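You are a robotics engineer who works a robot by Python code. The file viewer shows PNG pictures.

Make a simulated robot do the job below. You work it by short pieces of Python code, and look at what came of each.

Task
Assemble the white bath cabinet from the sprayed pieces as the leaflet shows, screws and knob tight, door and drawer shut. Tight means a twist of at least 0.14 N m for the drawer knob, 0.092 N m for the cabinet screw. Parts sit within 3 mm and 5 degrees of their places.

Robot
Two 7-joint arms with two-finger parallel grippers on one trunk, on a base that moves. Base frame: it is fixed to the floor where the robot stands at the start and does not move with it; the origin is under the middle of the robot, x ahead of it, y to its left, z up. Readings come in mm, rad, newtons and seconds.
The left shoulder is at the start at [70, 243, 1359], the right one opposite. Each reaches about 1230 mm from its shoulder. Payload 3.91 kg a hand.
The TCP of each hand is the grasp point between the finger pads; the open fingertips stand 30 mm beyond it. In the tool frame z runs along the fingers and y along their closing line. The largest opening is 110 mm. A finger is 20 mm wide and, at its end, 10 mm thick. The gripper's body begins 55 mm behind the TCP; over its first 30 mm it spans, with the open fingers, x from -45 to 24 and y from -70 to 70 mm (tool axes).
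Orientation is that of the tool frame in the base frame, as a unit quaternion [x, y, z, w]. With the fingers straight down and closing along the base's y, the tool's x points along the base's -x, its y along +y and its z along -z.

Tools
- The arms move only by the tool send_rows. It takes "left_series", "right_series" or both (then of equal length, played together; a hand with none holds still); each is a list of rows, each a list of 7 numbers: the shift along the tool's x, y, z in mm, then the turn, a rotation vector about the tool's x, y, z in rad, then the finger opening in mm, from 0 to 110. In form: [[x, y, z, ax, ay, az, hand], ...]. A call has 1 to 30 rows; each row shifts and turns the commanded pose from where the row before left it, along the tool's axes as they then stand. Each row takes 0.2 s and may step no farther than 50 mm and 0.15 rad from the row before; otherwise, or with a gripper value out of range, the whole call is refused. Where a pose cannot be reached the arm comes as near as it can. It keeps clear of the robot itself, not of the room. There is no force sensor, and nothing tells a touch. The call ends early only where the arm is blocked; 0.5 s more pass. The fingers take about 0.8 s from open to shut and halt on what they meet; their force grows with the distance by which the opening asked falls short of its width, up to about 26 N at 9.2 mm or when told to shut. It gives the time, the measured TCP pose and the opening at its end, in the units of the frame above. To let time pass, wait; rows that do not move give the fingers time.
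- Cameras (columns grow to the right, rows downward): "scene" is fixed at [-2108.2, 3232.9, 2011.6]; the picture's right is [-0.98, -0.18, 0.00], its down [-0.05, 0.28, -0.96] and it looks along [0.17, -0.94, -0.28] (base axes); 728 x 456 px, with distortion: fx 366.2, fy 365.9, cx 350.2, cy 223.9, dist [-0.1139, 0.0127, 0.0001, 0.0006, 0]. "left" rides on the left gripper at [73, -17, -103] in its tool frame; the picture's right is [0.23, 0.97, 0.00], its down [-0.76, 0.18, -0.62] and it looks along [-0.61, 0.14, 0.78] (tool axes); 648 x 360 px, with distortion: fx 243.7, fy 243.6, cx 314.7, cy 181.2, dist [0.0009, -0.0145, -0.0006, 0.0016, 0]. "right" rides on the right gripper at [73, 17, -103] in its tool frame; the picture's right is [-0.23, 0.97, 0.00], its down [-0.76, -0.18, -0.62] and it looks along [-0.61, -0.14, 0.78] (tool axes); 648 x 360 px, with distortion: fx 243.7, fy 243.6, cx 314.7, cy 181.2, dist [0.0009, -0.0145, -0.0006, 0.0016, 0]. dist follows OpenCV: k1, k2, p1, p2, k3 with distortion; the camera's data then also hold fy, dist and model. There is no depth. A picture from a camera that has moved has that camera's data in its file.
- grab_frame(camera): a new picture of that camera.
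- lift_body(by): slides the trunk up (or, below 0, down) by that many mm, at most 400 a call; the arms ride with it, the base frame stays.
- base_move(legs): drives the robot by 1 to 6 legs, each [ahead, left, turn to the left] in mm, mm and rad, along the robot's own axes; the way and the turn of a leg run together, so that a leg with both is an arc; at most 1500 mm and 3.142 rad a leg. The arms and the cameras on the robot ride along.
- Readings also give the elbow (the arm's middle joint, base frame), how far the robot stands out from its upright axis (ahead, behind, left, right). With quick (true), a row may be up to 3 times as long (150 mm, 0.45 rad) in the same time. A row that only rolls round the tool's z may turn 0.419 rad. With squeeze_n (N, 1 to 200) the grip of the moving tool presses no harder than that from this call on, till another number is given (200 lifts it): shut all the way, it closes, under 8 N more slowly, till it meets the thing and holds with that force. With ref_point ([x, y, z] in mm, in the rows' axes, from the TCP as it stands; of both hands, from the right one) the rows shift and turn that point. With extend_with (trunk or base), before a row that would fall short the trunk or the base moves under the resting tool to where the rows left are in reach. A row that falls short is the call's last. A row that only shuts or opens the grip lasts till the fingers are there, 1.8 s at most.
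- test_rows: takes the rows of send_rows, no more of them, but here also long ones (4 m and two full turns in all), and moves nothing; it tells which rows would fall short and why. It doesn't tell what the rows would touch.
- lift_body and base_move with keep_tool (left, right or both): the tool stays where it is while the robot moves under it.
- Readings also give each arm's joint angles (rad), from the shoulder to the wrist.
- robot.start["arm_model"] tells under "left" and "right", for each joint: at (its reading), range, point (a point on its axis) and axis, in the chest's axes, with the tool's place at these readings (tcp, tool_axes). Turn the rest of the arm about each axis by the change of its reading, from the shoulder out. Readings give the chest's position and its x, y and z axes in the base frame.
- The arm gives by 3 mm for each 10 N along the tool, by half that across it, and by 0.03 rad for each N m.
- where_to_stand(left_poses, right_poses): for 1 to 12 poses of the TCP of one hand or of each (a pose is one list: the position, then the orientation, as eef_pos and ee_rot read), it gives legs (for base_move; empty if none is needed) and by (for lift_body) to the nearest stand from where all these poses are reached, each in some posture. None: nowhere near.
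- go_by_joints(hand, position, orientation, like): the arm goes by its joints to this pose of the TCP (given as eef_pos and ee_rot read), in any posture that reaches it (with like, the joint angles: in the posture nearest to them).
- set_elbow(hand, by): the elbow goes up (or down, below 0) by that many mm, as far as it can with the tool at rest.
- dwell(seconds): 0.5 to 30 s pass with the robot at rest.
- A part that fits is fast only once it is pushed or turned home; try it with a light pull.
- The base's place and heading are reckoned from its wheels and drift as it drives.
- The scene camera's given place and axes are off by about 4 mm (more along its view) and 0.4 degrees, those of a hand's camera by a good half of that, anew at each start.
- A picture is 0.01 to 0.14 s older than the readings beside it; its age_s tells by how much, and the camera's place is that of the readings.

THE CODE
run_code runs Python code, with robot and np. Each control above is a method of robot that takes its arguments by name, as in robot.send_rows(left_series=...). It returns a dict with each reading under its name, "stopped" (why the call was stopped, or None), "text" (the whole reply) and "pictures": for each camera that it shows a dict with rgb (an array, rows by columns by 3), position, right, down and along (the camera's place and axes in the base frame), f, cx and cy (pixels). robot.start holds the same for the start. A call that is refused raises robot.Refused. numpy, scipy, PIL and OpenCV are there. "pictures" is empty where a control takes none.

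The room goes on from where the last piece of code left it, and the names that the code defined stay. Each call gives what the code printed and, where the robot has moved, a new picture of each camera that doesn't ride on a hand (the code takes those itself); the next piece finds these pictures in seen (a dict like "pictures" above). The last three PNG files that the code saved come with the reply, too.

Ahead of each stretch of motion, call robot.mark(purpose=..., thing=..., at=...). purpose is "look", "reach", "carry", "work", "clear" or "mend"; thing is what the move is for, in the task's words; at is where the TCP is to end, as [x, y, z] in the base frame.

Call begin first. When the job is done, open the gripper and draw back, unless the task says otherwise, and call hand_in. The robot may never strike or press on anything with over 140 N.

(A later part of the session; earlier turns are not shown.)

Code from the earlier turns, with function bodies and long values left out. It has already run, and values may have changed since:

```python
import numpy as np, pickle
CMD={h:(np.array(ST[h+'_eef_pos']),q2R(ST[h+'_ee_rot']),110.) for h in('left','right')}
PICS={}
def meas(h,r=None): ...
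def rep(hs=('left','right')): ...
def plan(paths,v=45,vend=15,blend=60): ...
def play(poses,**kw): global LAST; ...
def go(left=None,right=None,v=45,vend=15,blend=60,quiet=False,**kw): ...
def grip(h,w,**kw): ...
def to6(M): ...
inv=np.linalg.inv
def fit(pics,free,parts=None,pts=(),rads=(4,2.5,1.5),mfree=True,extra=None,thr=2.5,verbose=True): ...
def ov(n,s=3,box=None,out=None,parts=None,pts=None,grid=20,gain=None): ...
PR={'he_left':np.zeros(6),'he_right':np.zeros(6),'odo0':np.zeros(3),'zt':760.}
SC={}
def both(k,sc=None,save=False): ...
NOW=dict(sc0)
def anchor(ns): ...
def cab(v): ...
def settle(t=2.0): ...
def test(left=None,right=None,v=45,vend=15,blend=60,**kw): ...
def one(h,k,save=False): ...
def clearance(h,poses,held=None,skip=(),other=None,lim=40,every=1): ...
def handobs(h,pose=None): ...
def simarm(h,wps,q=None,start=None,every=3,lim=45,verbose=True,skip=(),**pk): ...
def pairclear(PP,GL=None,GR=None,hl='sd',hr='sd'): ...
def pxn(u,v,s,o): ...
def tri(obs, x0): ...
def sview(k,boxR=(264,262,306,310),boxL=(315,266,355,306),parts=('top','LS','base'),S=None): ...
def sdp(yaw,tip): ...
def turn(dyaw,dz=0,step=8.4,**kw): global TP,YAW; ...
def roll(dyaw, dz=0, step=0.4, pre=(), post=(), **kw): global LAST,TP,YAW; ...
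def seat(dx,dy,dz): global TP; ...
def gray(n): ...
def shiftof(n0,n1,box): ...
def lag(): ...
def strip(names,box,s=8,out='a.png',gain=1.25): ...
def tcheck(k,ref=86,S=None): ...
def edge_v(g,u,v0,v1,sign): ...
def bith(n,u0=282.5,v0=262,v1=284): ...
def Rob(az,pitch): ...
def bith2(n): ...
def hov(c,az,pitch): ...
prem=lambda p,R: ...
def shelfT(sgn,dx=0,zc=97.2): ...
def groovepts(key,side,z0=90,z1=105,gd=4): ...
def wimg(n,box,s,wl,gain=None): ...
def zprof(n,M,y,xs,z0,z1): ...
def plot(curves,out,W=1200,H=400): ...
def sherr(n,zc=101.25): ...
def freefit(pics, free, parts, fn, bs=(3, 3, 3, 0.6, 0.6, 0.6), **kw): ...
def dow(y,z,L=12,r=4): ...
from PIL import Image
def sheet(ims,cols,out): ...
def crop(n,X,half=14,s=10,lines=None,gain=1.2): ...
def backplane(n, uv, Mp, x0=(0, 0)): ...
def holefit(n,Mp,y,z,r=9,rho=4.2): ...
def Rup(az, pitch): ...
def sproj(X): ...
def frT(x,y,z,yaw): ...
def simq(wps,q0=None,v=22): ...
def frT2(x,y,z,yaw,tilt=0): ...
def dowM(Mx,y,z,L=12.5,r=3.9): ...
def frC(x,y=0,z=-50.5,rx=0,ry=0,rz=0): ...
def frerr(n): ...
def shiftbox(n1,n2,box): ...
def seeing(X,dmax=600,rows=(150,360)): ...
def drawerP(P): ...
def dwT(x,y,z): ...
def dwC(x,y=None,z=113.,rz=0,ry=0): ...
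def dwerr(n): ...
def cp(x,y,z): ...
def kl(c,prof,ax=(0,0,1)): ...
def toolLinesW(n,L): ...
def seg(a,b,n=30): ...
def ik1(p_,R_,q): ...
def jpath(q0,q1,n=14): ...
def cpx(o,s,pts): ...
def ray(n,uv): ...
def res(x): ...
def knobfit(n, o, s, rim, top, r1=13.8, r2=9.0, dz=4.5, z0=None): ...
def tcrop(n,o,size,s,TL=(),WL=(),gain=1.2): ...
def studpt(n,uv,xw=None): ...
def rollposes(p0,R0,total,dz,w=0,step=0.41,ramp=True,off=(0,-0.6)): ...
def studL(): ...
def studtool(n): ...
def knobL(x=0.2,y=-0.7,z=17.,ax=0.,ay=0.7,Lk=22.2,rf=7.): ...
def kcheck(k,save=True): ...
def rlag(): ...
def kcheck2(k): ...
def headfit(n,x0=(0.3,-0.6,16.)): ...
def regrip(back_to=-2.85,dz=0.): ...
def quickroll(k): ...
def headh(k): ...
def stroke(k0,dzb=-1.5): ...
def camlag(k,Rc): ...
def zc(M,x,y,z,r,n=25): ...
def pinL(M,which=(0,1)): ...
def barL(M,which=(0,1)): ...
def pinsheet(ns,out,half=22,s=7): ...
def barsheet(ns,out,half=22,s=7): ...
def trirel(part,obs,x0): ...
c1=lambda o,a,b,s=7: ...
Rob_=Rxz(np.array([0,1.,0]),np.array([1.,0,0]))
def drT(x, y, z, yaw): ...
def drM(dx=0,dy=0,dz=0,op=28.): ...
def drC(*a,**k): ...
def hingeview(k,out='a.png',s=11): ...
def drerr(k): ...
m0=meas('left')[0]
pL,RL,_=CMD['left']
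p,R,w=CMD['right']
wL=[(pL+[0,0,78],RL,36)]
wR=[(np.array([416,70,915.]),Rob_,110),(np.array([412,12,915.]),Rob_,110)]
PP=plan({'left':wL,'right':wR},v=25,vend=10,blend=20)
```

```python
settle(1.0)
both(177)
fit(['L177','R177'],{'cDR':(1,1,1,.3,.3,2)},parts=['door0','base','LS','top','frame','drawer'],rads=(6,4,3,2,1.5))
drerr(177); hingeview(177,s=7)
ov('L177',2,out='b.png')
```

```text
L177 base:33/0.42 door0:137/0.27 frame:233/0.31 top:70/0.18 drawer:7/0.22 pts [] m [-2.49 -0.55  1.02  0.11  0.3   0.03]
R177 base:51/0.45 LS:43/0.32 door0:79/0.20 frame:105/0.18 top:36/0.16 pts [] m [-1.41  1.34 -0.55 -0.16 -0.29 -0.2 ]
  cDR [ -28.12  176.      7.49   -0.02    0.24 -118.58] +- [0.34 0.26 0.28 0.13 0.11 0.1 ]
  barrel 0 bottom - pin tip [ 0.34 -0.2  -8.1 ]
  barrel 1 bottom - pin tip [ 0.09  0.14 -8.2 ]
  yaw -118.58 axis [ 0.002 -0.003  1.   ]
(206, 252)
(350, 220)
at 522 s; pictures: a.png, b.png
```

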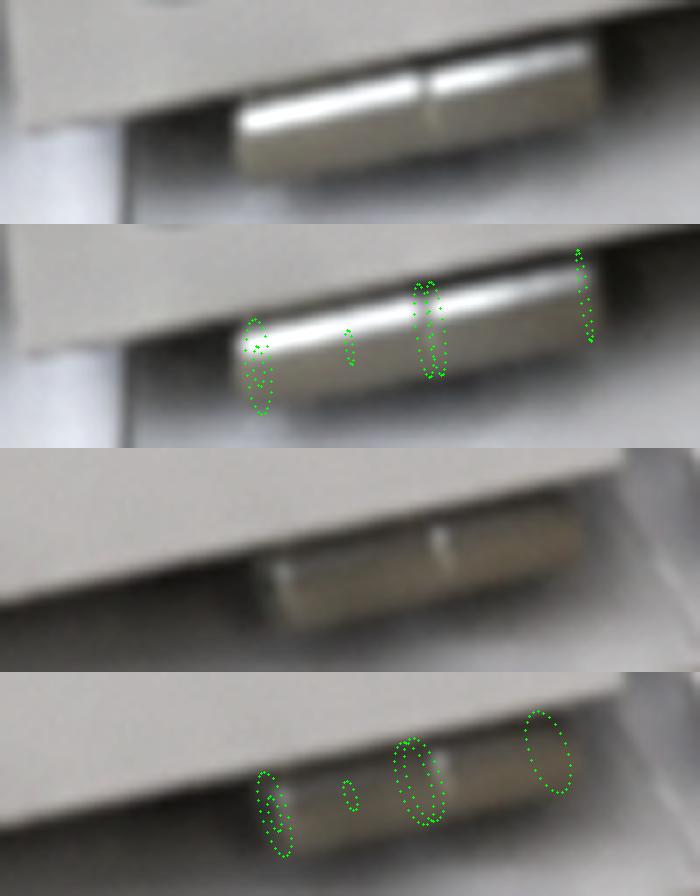

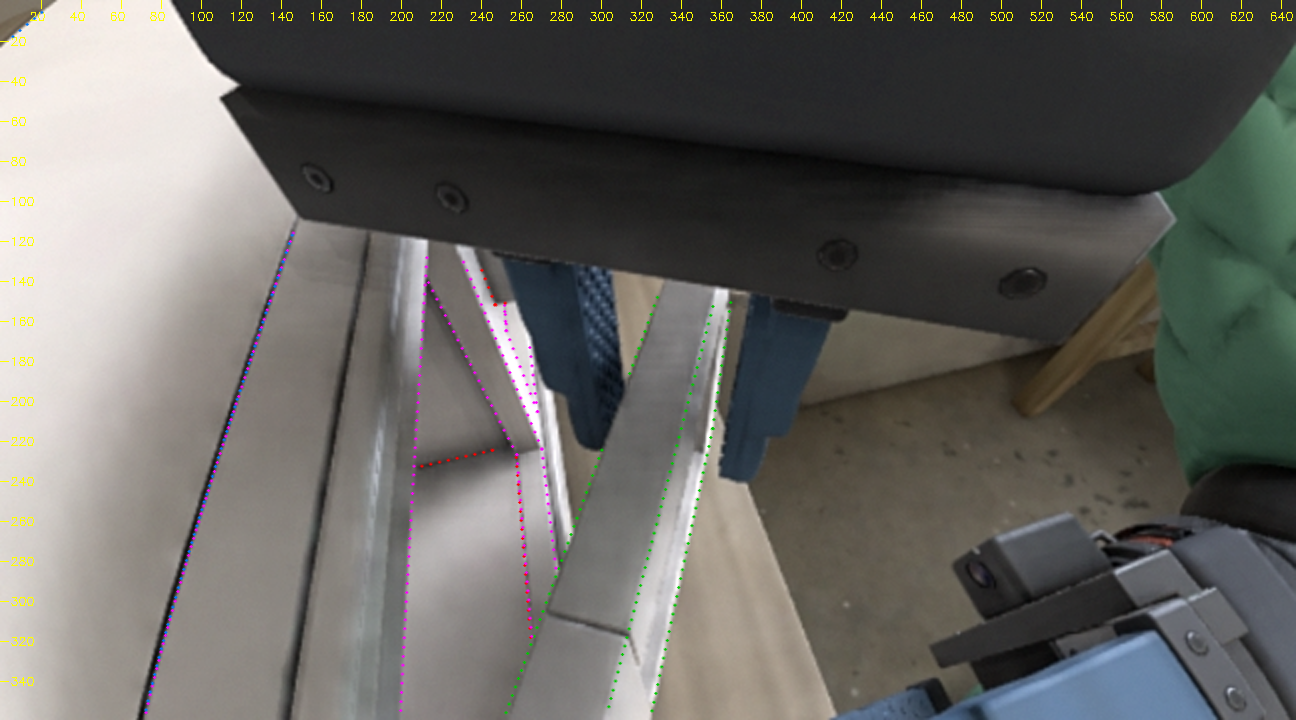

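```python
anchor(['L177','R177'])
pL,RL,_=CMD['left']
robot.mark(purpose='work',thing='door',at=[483,12,916])
PL_=plan({'left':[(pL+[0,0,78],RL,36)]},v=25,vend=10)['left']
PR1=plan({'right':[(np.array([416,70,916.]),Rob_,110),(np.array([412,16,916.]),Rob_,110),(np.array([428,12,916.]),Rob_,110)]},v=22,vend=10,blend=14)['right']
xs=[438,448,457,465,472,477,480.5,482.5]
PR1=list(PR1)+[(np.array([x,12,916.]),Rob_,110) for x in xs]
PLL=list(PL_)+[PL_[-1]]*(len(PR1)-len(PL_))
print(len(PL_),len(PR1))
play({'left':PLL,'right':PR1}); rep()
settle(1.0)
both(178)
PR['cDR']=np.array(to6(inv(cab([0,0,0,0,0,0]))@drM(0,0,1.3,0.5)))
PR['cDRo']=np.array(to6(inv(cab([0,0,0,0,0,0]))@drM(0,0,1.3,28.5)))
for n in ('L177','R177','R176'): SC[n]['door0']=('on','base0','cDRo')
ov('L178',2,out='a.png'); ov('R178',2,out='b.png')
```

```text
left true-cmd [ 0.1   0.42 -0.5 ] [ 0.07  0.04 -0.07]
right true-cmd [0.27 0.3  0.79] [-0.   -0.06  0.02]
5 15
left pos [ 473.3   13.3 1068.4] err [ 3.1 -2.2 -2. ] rot err deg [-0.05  0.1  -0.12] w 34.8 j [1.058, -0.178, -1.417, 1.375, 1.014, -1.686, -0.571] elb [392.1, 516.9, 1224.1]
right pos [482.8  10.4 914.4] err [ 0.3 -1.6 -1.6] rot err deg [-0.   -0.11 -0.11] w 107.5 j [0.949, 1.058, -2.053, 1.864, -1.066, -1.337, -2.328] elb [147.3, -290.0, 1294.0]
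t 526.0 stopped None trunk [-924.0, 16.0] base [-141.7, 409.8, -0.02]
at 526 s; pictures: scene, a.png, b.png
```

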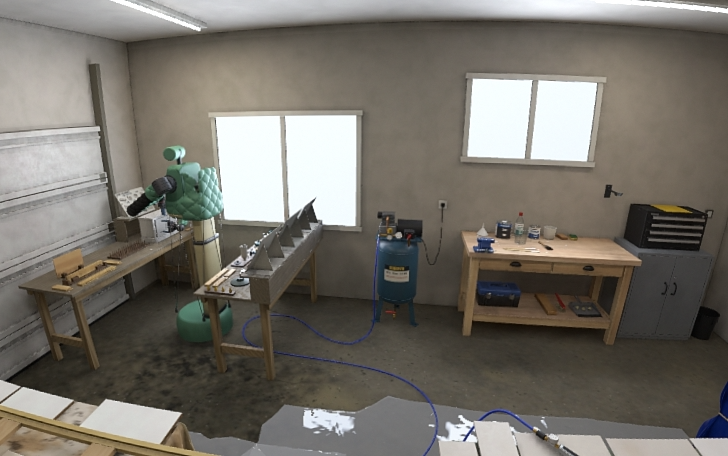

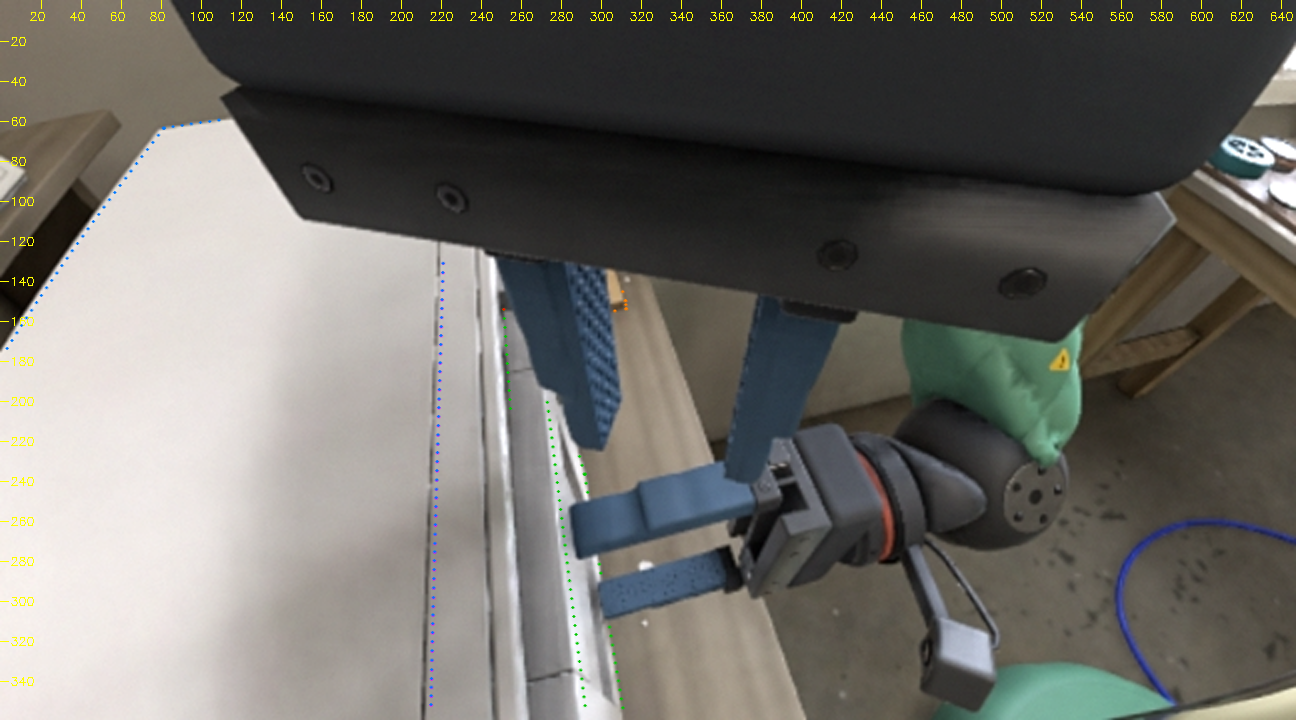

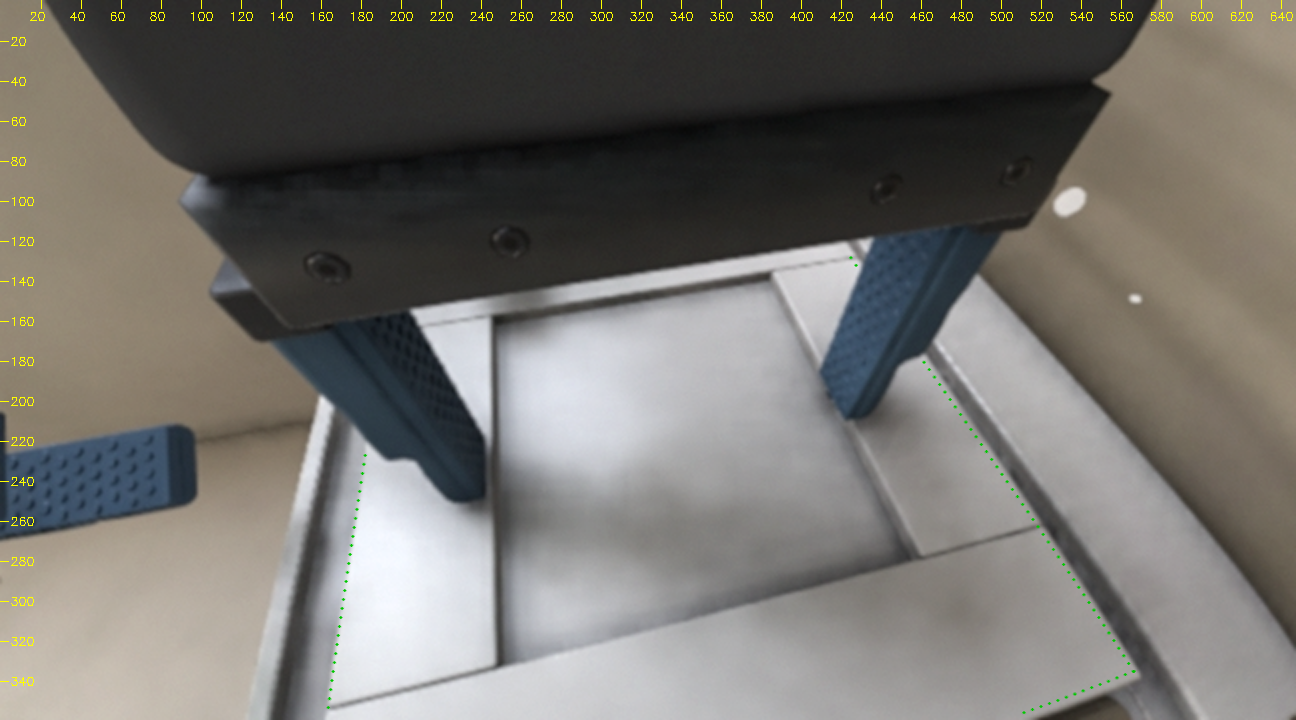

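```python
fit(['L178'],{},parts=['top','frame'],rads=(6,4,2.5,1.5))
fit(['L178','R178'],{'cDR':(.7,.7,.7,.2,.2,1.5)},parts=['door0','top','frame'],rads=(4,3,2,1.5))
drerr(178)
a=tcrop('L178',(200,140),(110,220),5,gain=1.0)
ov('L178',5,box=(200,140,310,360),out='b.png')
sheet([a,np.array(Image.open('b.png').convert('RGB'))[:a.shape[0],:a.shape[1]]],2,'a.png')
sheet([tcrop('L178',(230,150),(60,60),14,gain=1.0)],1,'b.png')
```

```text
L178 frame:57/0.17 top:97/0.14 pts [] m [-1.72 -0.03  0.64  0.05 -0.14  0.08]
L178 door0:65/0.17 frame:58/0.19 top:97/0.16 pts [] m [-1.98 -0.01  0.55  0.04 -0.07  0.08]
R178 door0:94/0.16 pts [0.1] m [-1.4   0.28  1.52  0.04 -0.07 -0.11]
  cDR [-25.03 174.98   7.34  -0.26   0.37 -90.96] +- [0.36 0.29 0.46 0.13 0.13 0.11]
  barrel 0 bottom - pin tip [ 1.2  -0.21 -8.26]
  barrel 1 bottom - pin tip [ 0.36 -0.05 -8.36]
  yaw -90.96 axis [ 0.007 -0.001  1.   ]
at 526 s; pictures: a.png, b.png
```

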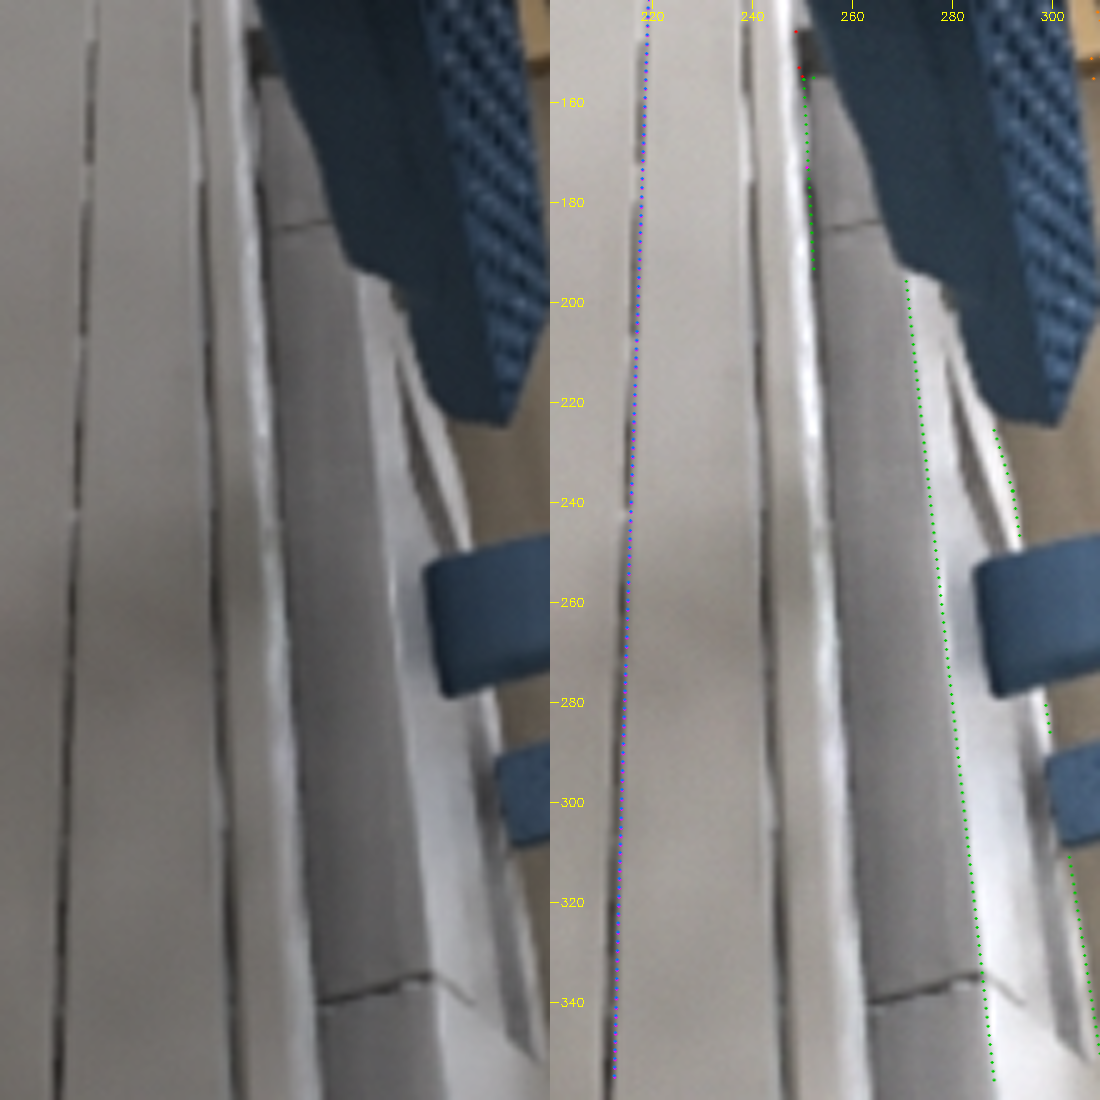

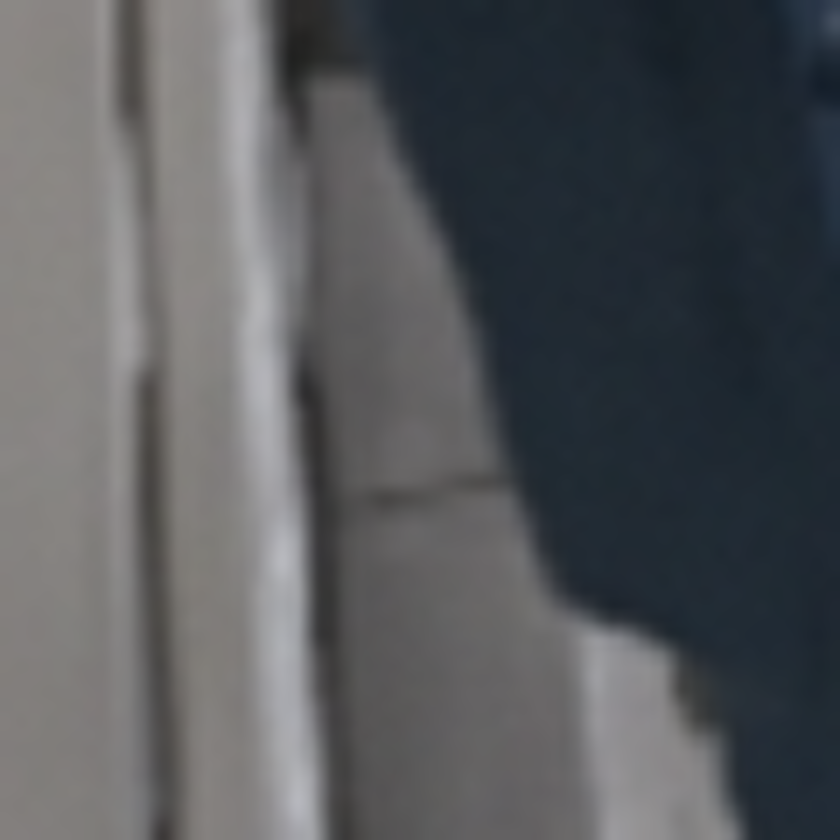

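```python
import inspect
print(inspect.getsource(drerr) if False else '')
print({h:(np.round(CMD[h][0],1),CMD[h][2]) for h in CMD})
try:
    print(rlag())
except Exception as e: print('rlag',e)
both(179)
r=fit(['L179','R179'],{'cDR':(.7,.7,.7,.2,.2,1.5)},parts=['door0','top','frame'])
print(drerr(179))
```

```text
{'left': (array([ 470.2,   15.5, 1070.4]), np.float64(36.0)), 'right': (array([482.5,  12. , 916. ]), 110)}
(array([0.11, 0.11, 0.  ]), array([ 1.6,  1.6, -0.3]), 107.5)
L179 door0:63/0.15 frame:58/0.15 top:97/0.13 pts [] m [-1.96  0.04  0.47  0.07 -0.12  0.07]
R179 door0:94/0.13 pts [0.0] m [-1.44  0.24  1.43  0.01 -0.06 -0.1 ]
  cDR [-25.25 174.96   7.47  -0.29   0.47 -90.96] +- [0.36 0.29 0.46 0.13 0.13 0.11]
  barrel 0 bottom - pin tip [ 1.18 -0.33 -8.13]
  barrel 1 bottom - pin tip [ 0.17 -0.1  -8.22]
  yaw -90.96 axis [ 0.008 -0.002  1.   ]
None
at 526 s; pictures: none, as the robot has not moved
```

```python
p,R,w=CMD['right']
tgt=p+np.array([2.5,0,0])
robot.mark(purpose='work',thing='door',at=[float(x) for x in tgt])
go(right=[(tgt,R,w)],v=20)
settle()
print(rlag())
both(180)
r=fit(['L180','R180'],{'cDR':(.7,.7,.7,.2,.2,1.5)},parts=['door0','top','frame'])
drerr(180)
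```

```text
right pos [485.1   8.3 915.2] err [ 0.1 -3.7 -0.8] rot err deg [0. 0. 0.] w 107.5 j [0.949, 1.058, -2.051, 1.859, -1.066, -1.333, -2.327] elb [147.3, -290.0, 1294.0]
t 526.5 stopped None trunk [-924.0, 16.0] base [-141.7, 409.8, -0.02]
(array([0., 0., 0.]), array([ 3.7,  0.8, -0.1]), 107.5)
L180 door0:62/0.16 frame:57/0.25 top:97/0.21 pts [0.2] m [-0.94 -0.48  0.5   0.04 -0.12  0.12]
R180 door0:83/0.12 pts [] m [-0.    0.6   1.34 -0.02 -0.04 -0.09]
  cDR [-25.09 174.85   7.38  -0.2    0.58 -90.05] +- [0.34 0.69 0.6  0.13 0.13 0.13]
  barrel 0 bottom - pin tip [ 1.29 -0.76 -8.2 ]
  barrel 1 bottom - pin tip [ 0.24 -0.26 -8.29]
  yaw -90.05 axis [ 0.009 -0.004  1.   ]
at 527 s; pictures: scene
```

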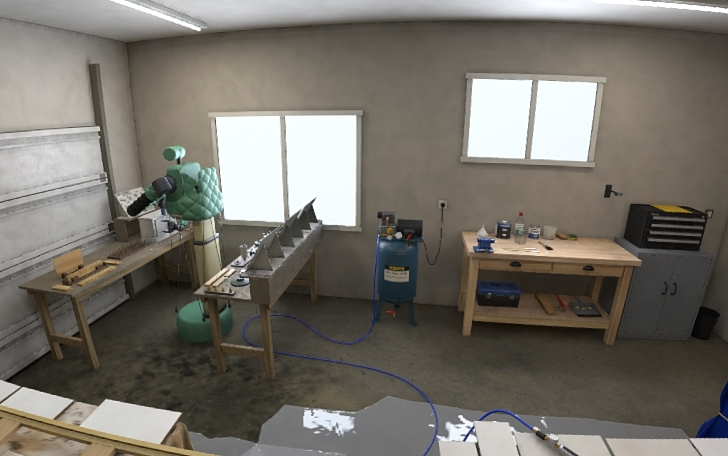

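```python
from PIL import Image
for n in ('L180','R180'):
    P=PICS[n]
    im=Image.fromarray(np.asarray(P['rgb']).astype('uint8')).resize((1296,720),Image.LANCZOS)
    im.save(f'/tmp/{n}.png')
```

```text
at 527 s; pictures: L180.png, R180.png
```

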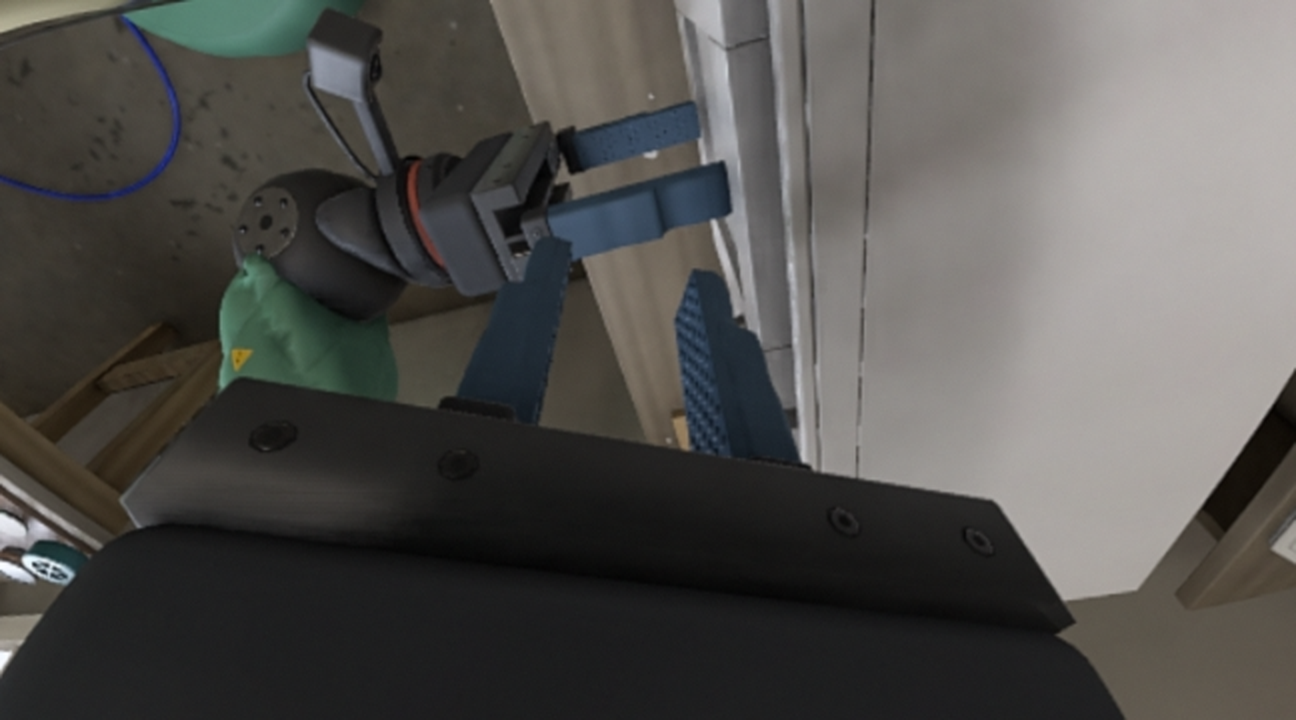

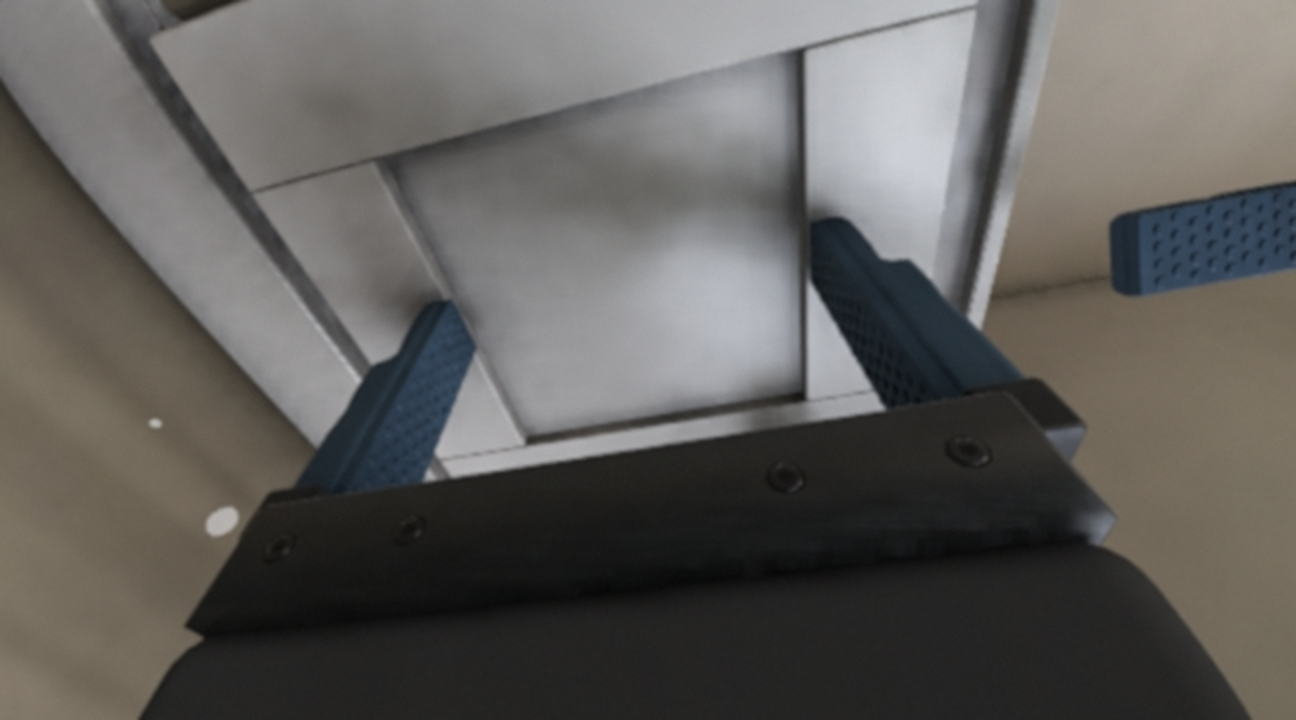

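```python
pr,Rr,wr=CMD['right']; pl,Rl,wl=CMD['left']
wpr=[(np.array([350.,12,925]),Rr,110)]
wpl=[(np.array([400.,90,1130]),Rl,80)]
try:
    print(test(left=wpl,right=wpr))
except Exception as e: print('ERR',repr(e))
```

```text
True
at 527 s; pictures: scene
```

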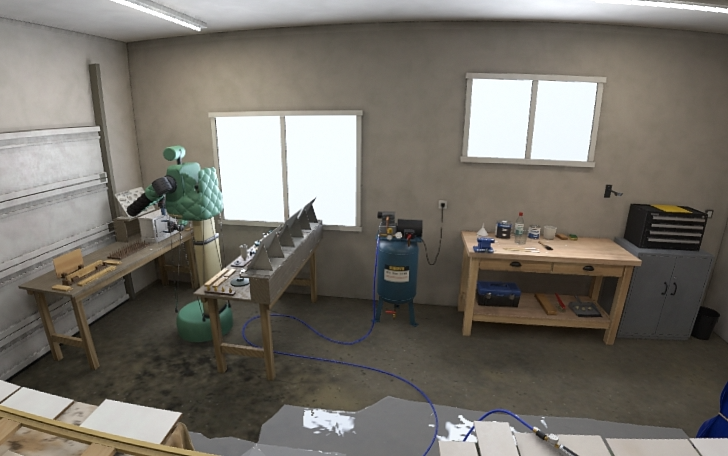

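```python
for h,w in (('right',wpr),('left',wpl)):
    try:
        o=simarm(h,w)
    except Exception as e: print(h,'ERR',repr(e))
```

```text
0 [467.  12. 917.] [ 0.94  1.06 -2.06  1.87 -1.06 -1.34 -2.34] 0.0 [ 146. -300. 1286.]
3 [365.  12. 924.] [ 0.87  1.13 -2.11  2.   -1.16 -1.46 -2.38] 0.0 [ 104. -320. 1291.]
4 [350.  12. 925.] [ 0.86  1.14 -2.12  2.02 -1.18 -1.47 -2.38] 0.0 [  98. -323. 1292.]
right n 5 ikerr 0.0 margin 0.45 arm clear {}
0 [ 461.   25. 1078.] [ 1.05 -0.15 -1.41  1.42  1.02 -1.7  -0.56] 0.0 [ 395.  519. 1225.]
3 [ 408.   82. 1124.] [ 1.05 -0.05 -1.39  1.67  1.06 -1.8  -0.43] 0.0 [ 403.  573. 1219.]
4 [ 400.   90. 1130.] [ 1.05 -0.04 -1.38  1.71  1.06 -1.81 -0.42] 0.0 [ 404.  580. 1219.]
left n 5 ikerr 0.0 margin 0.19 arm clear {}
at 527 s; pictures: none, as the robot has not moved
```

```python
robot.mark(purpose='clear',thing='door',at=[350.,12.,925.])
go(left=wpl,right=wpr,v=35)
settle()
both(181)
for n in ('L181','R181'):
    P=PICS[n]
    Image.fromarray(np.asarray(P['rgb']).astype('uint8')).resize((1296,720),Image.LANCZOS).save(f'/tmp/{n}.png')
r=fit(['L181','R181'],{'cDR':(.7,.7,.7,.2,.2,1.5)},parts=['door0','top','frame'])
drerr(181)
```

```text
left pos [ 403.5   88.7 1130.8] err [ 3.5 -1.3  0.8] rot err deg [-0.64 -0.26 -0.06] w 79.8 j [1.103, -0.038, -1.433, 1.717, 1.105, -1.766, -0.374] elb [418.2, 588.8, 1242.1]
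right pos [347.5   8.8 924.3] err [-2.5 -3.2 -0.7] rot err deg [0. 0. 0.] w 107.5 j [0.841, 1.155, -2.112, 2.028, -1.199, -1.48, -2.374] elb [89.7, -313.2, 1300.6]
t 528.2 stopped None trunk [-924.0, 16.0] base [-141.7, 409.7, -0.02]
L181 door0:108/0.30 frame:63/0.13 top:110/0.25 pts [0.2, 0.1, 0.2] m [ 0.25  1.63  2.05  0.16 -0.2   0.11]
R181 door0:113/0.16 frame:96/0.28 pts [0.2, 0.5] m [-2.3   0.18  2.03 -0.06 -0.04 -0.13]
  cDR [-25.63 175.09   7.52  -0.36   0.89 -90.08] +- [0.36 0.23 0.28 0.1  0.11 0.13]
  barrel 0 bottom - pin tip [ 1.49 -0.78 -8.05]
  barrel 1 bottom - pin tip [-0.16 -0.07 -8.14]
  yaw -90.09 axis [ 0.014 -0.006  1.   ]
at 528 s; pictures: scene, L181.png, R181.png
```

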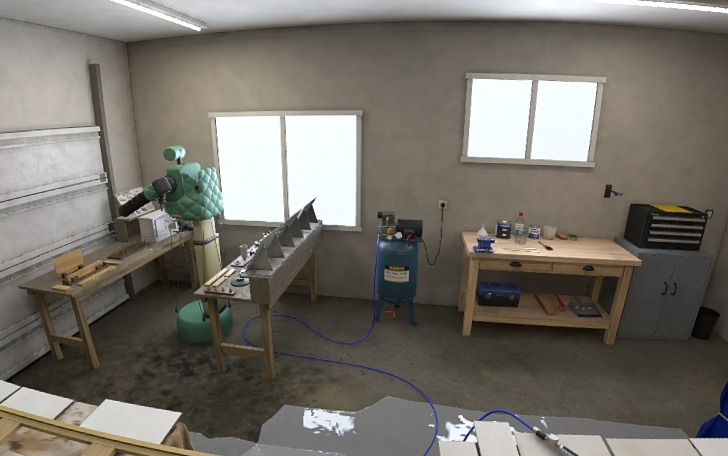

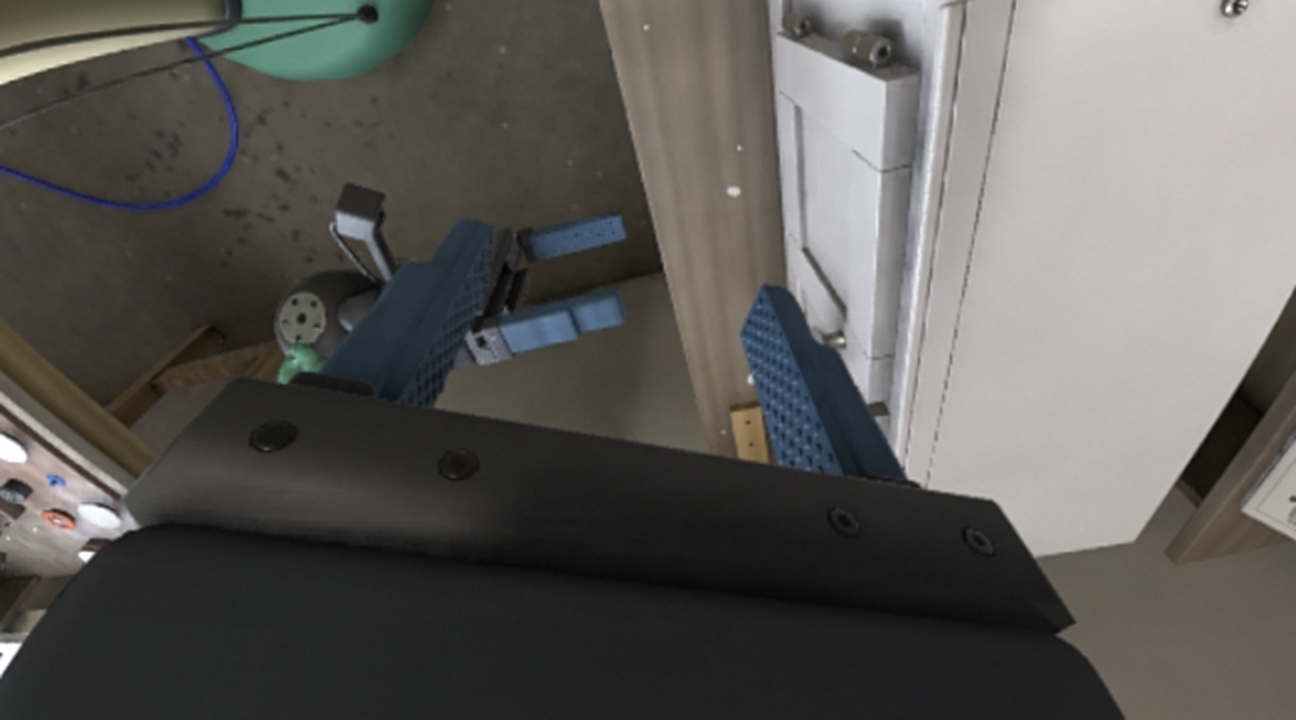

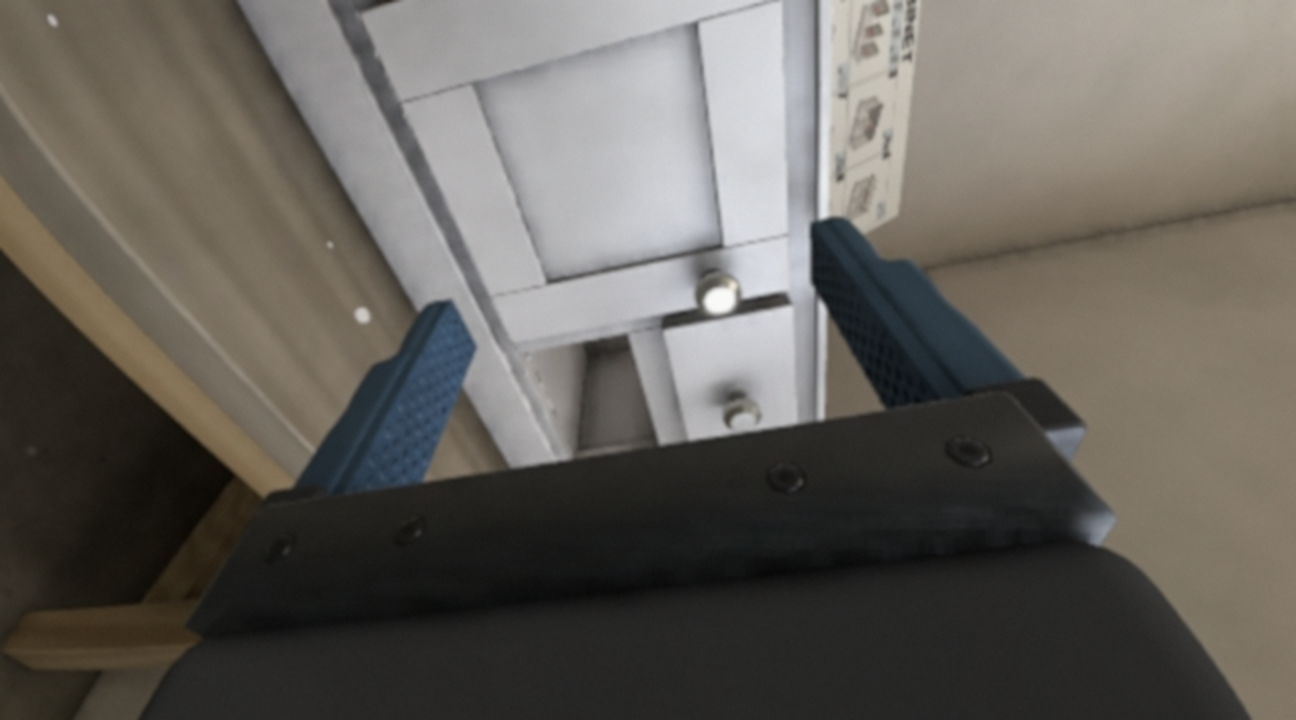

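```python
robot.dwell(seconds=3)
both(182)
r=fit(['L182','R182'],{'cDR':(.7,.7,.7,.2,.2,1.5)},parts=['door0','top','frame'])
drerr(182)
a=np.asarray(PICS['L182']['rgb']).astype('uint8'); b=np.asarray(PICS['R182']['rgb']).astype('uint8')
Image.fromarray(a[0:110,370:520]).resize((1050,770),Image.LANCZOS).save('/tmp/hinge.png')
Image.fromarray(b[110:250,230:450]).resize((1100,700),Image.LANCZOS).save('/tmp/drawer.png')
try:
    ov('R182',s=4,box=(160,0,450,250),out='/tmp/ovR.png')
except Exception as e: print(repr(e))
```

```text
L182 door0:112/0.33 frame:63/0.14 top:110/0.26 pts [0.1, 0.2, 0.5] m [ 0.17  1.63  2.06  0.16 -0.18  0.1 ]
R182 door0:114/0.16 frame:90/0.28 pts [0.2, 0.5] m [-2.17  0.15  1.75 -0.06 -0.01 -0.16]
  cDR [-26.35 175.37   7.71  -0.45   1.1  -90.  ] +- [0.35 0.24 0.28 0.1  0.1  0.13]
  barrel 0 bottom - pin tip [ 1.25 -0.68 -7.87]
  barrel 1 bottom - pin tip [-0.81  0.18 -7.95]
  yaw -90.0 axis [ 0.017 -0.007  1.   ]
at 531 s; pictures: scene, hinge.png, drawer.png, ovR.png
```

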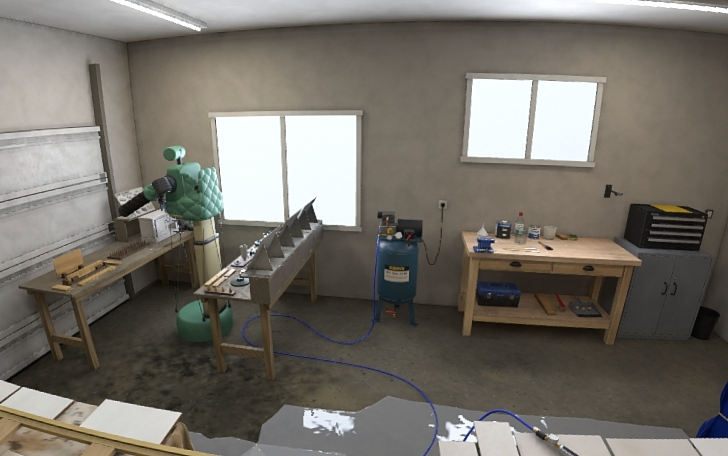

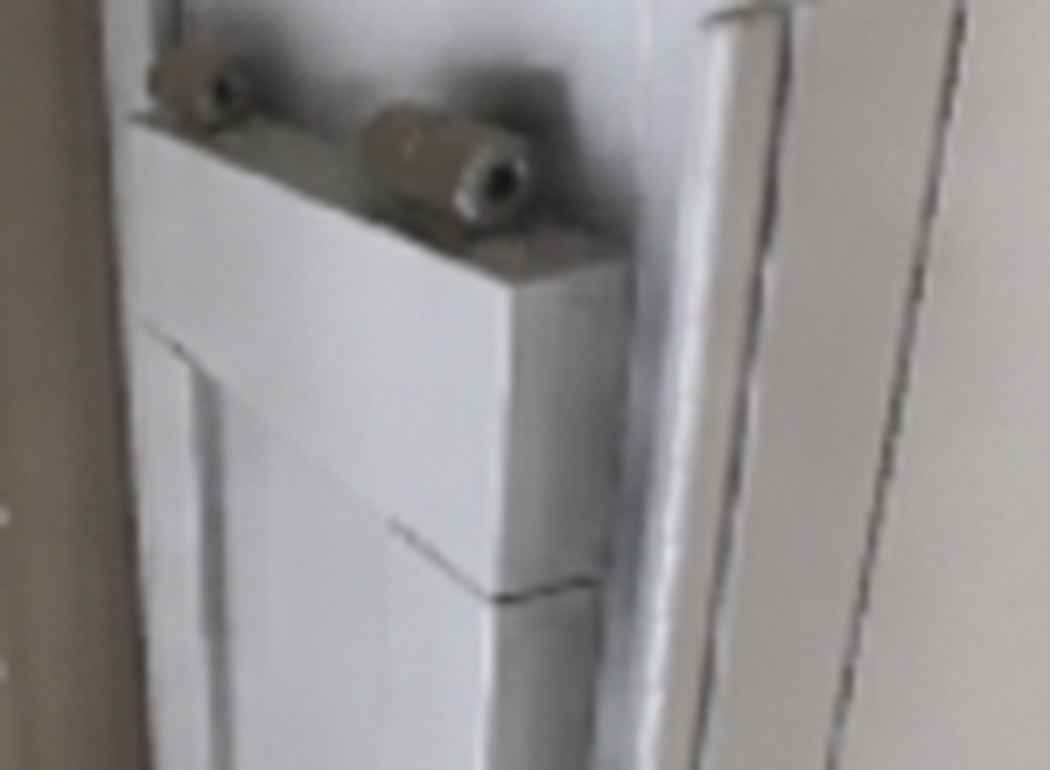

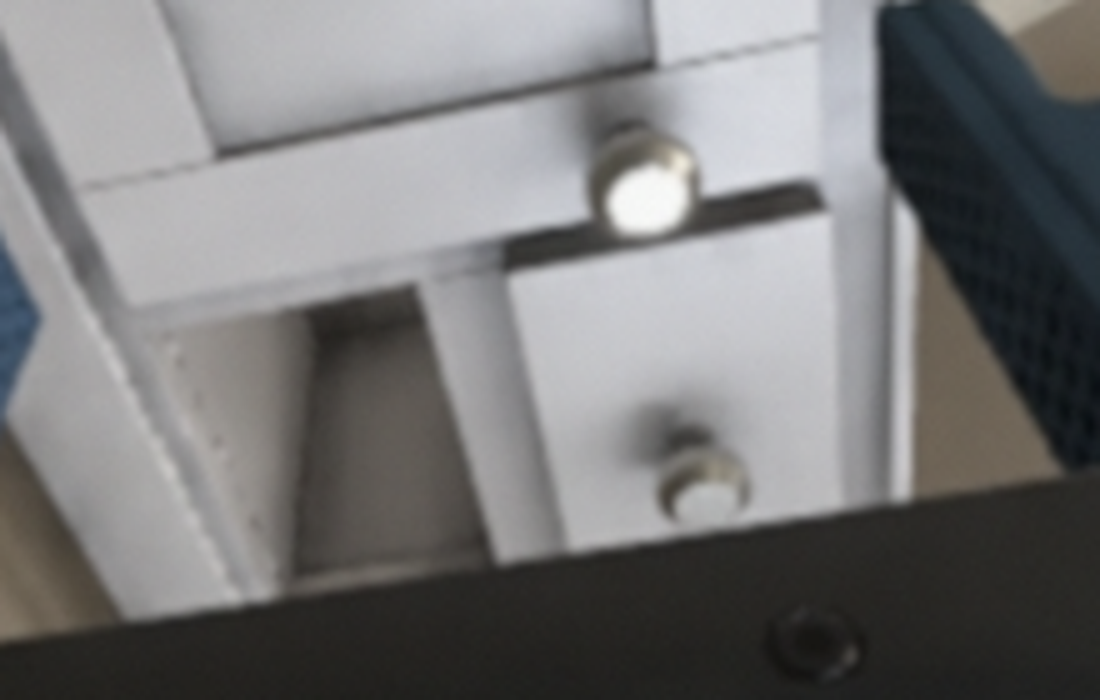

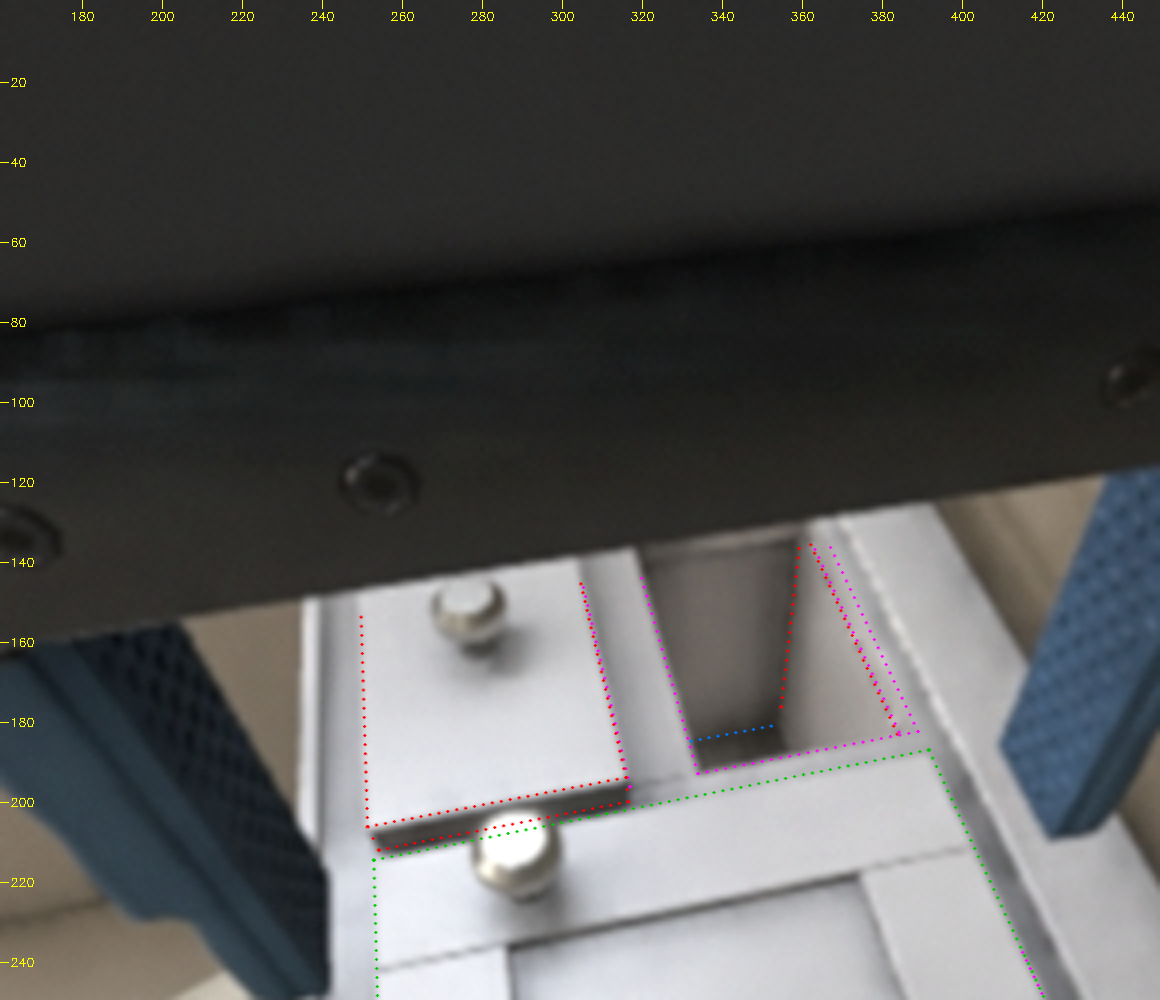

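Request:
hand_in()

```text
Handed in.
```

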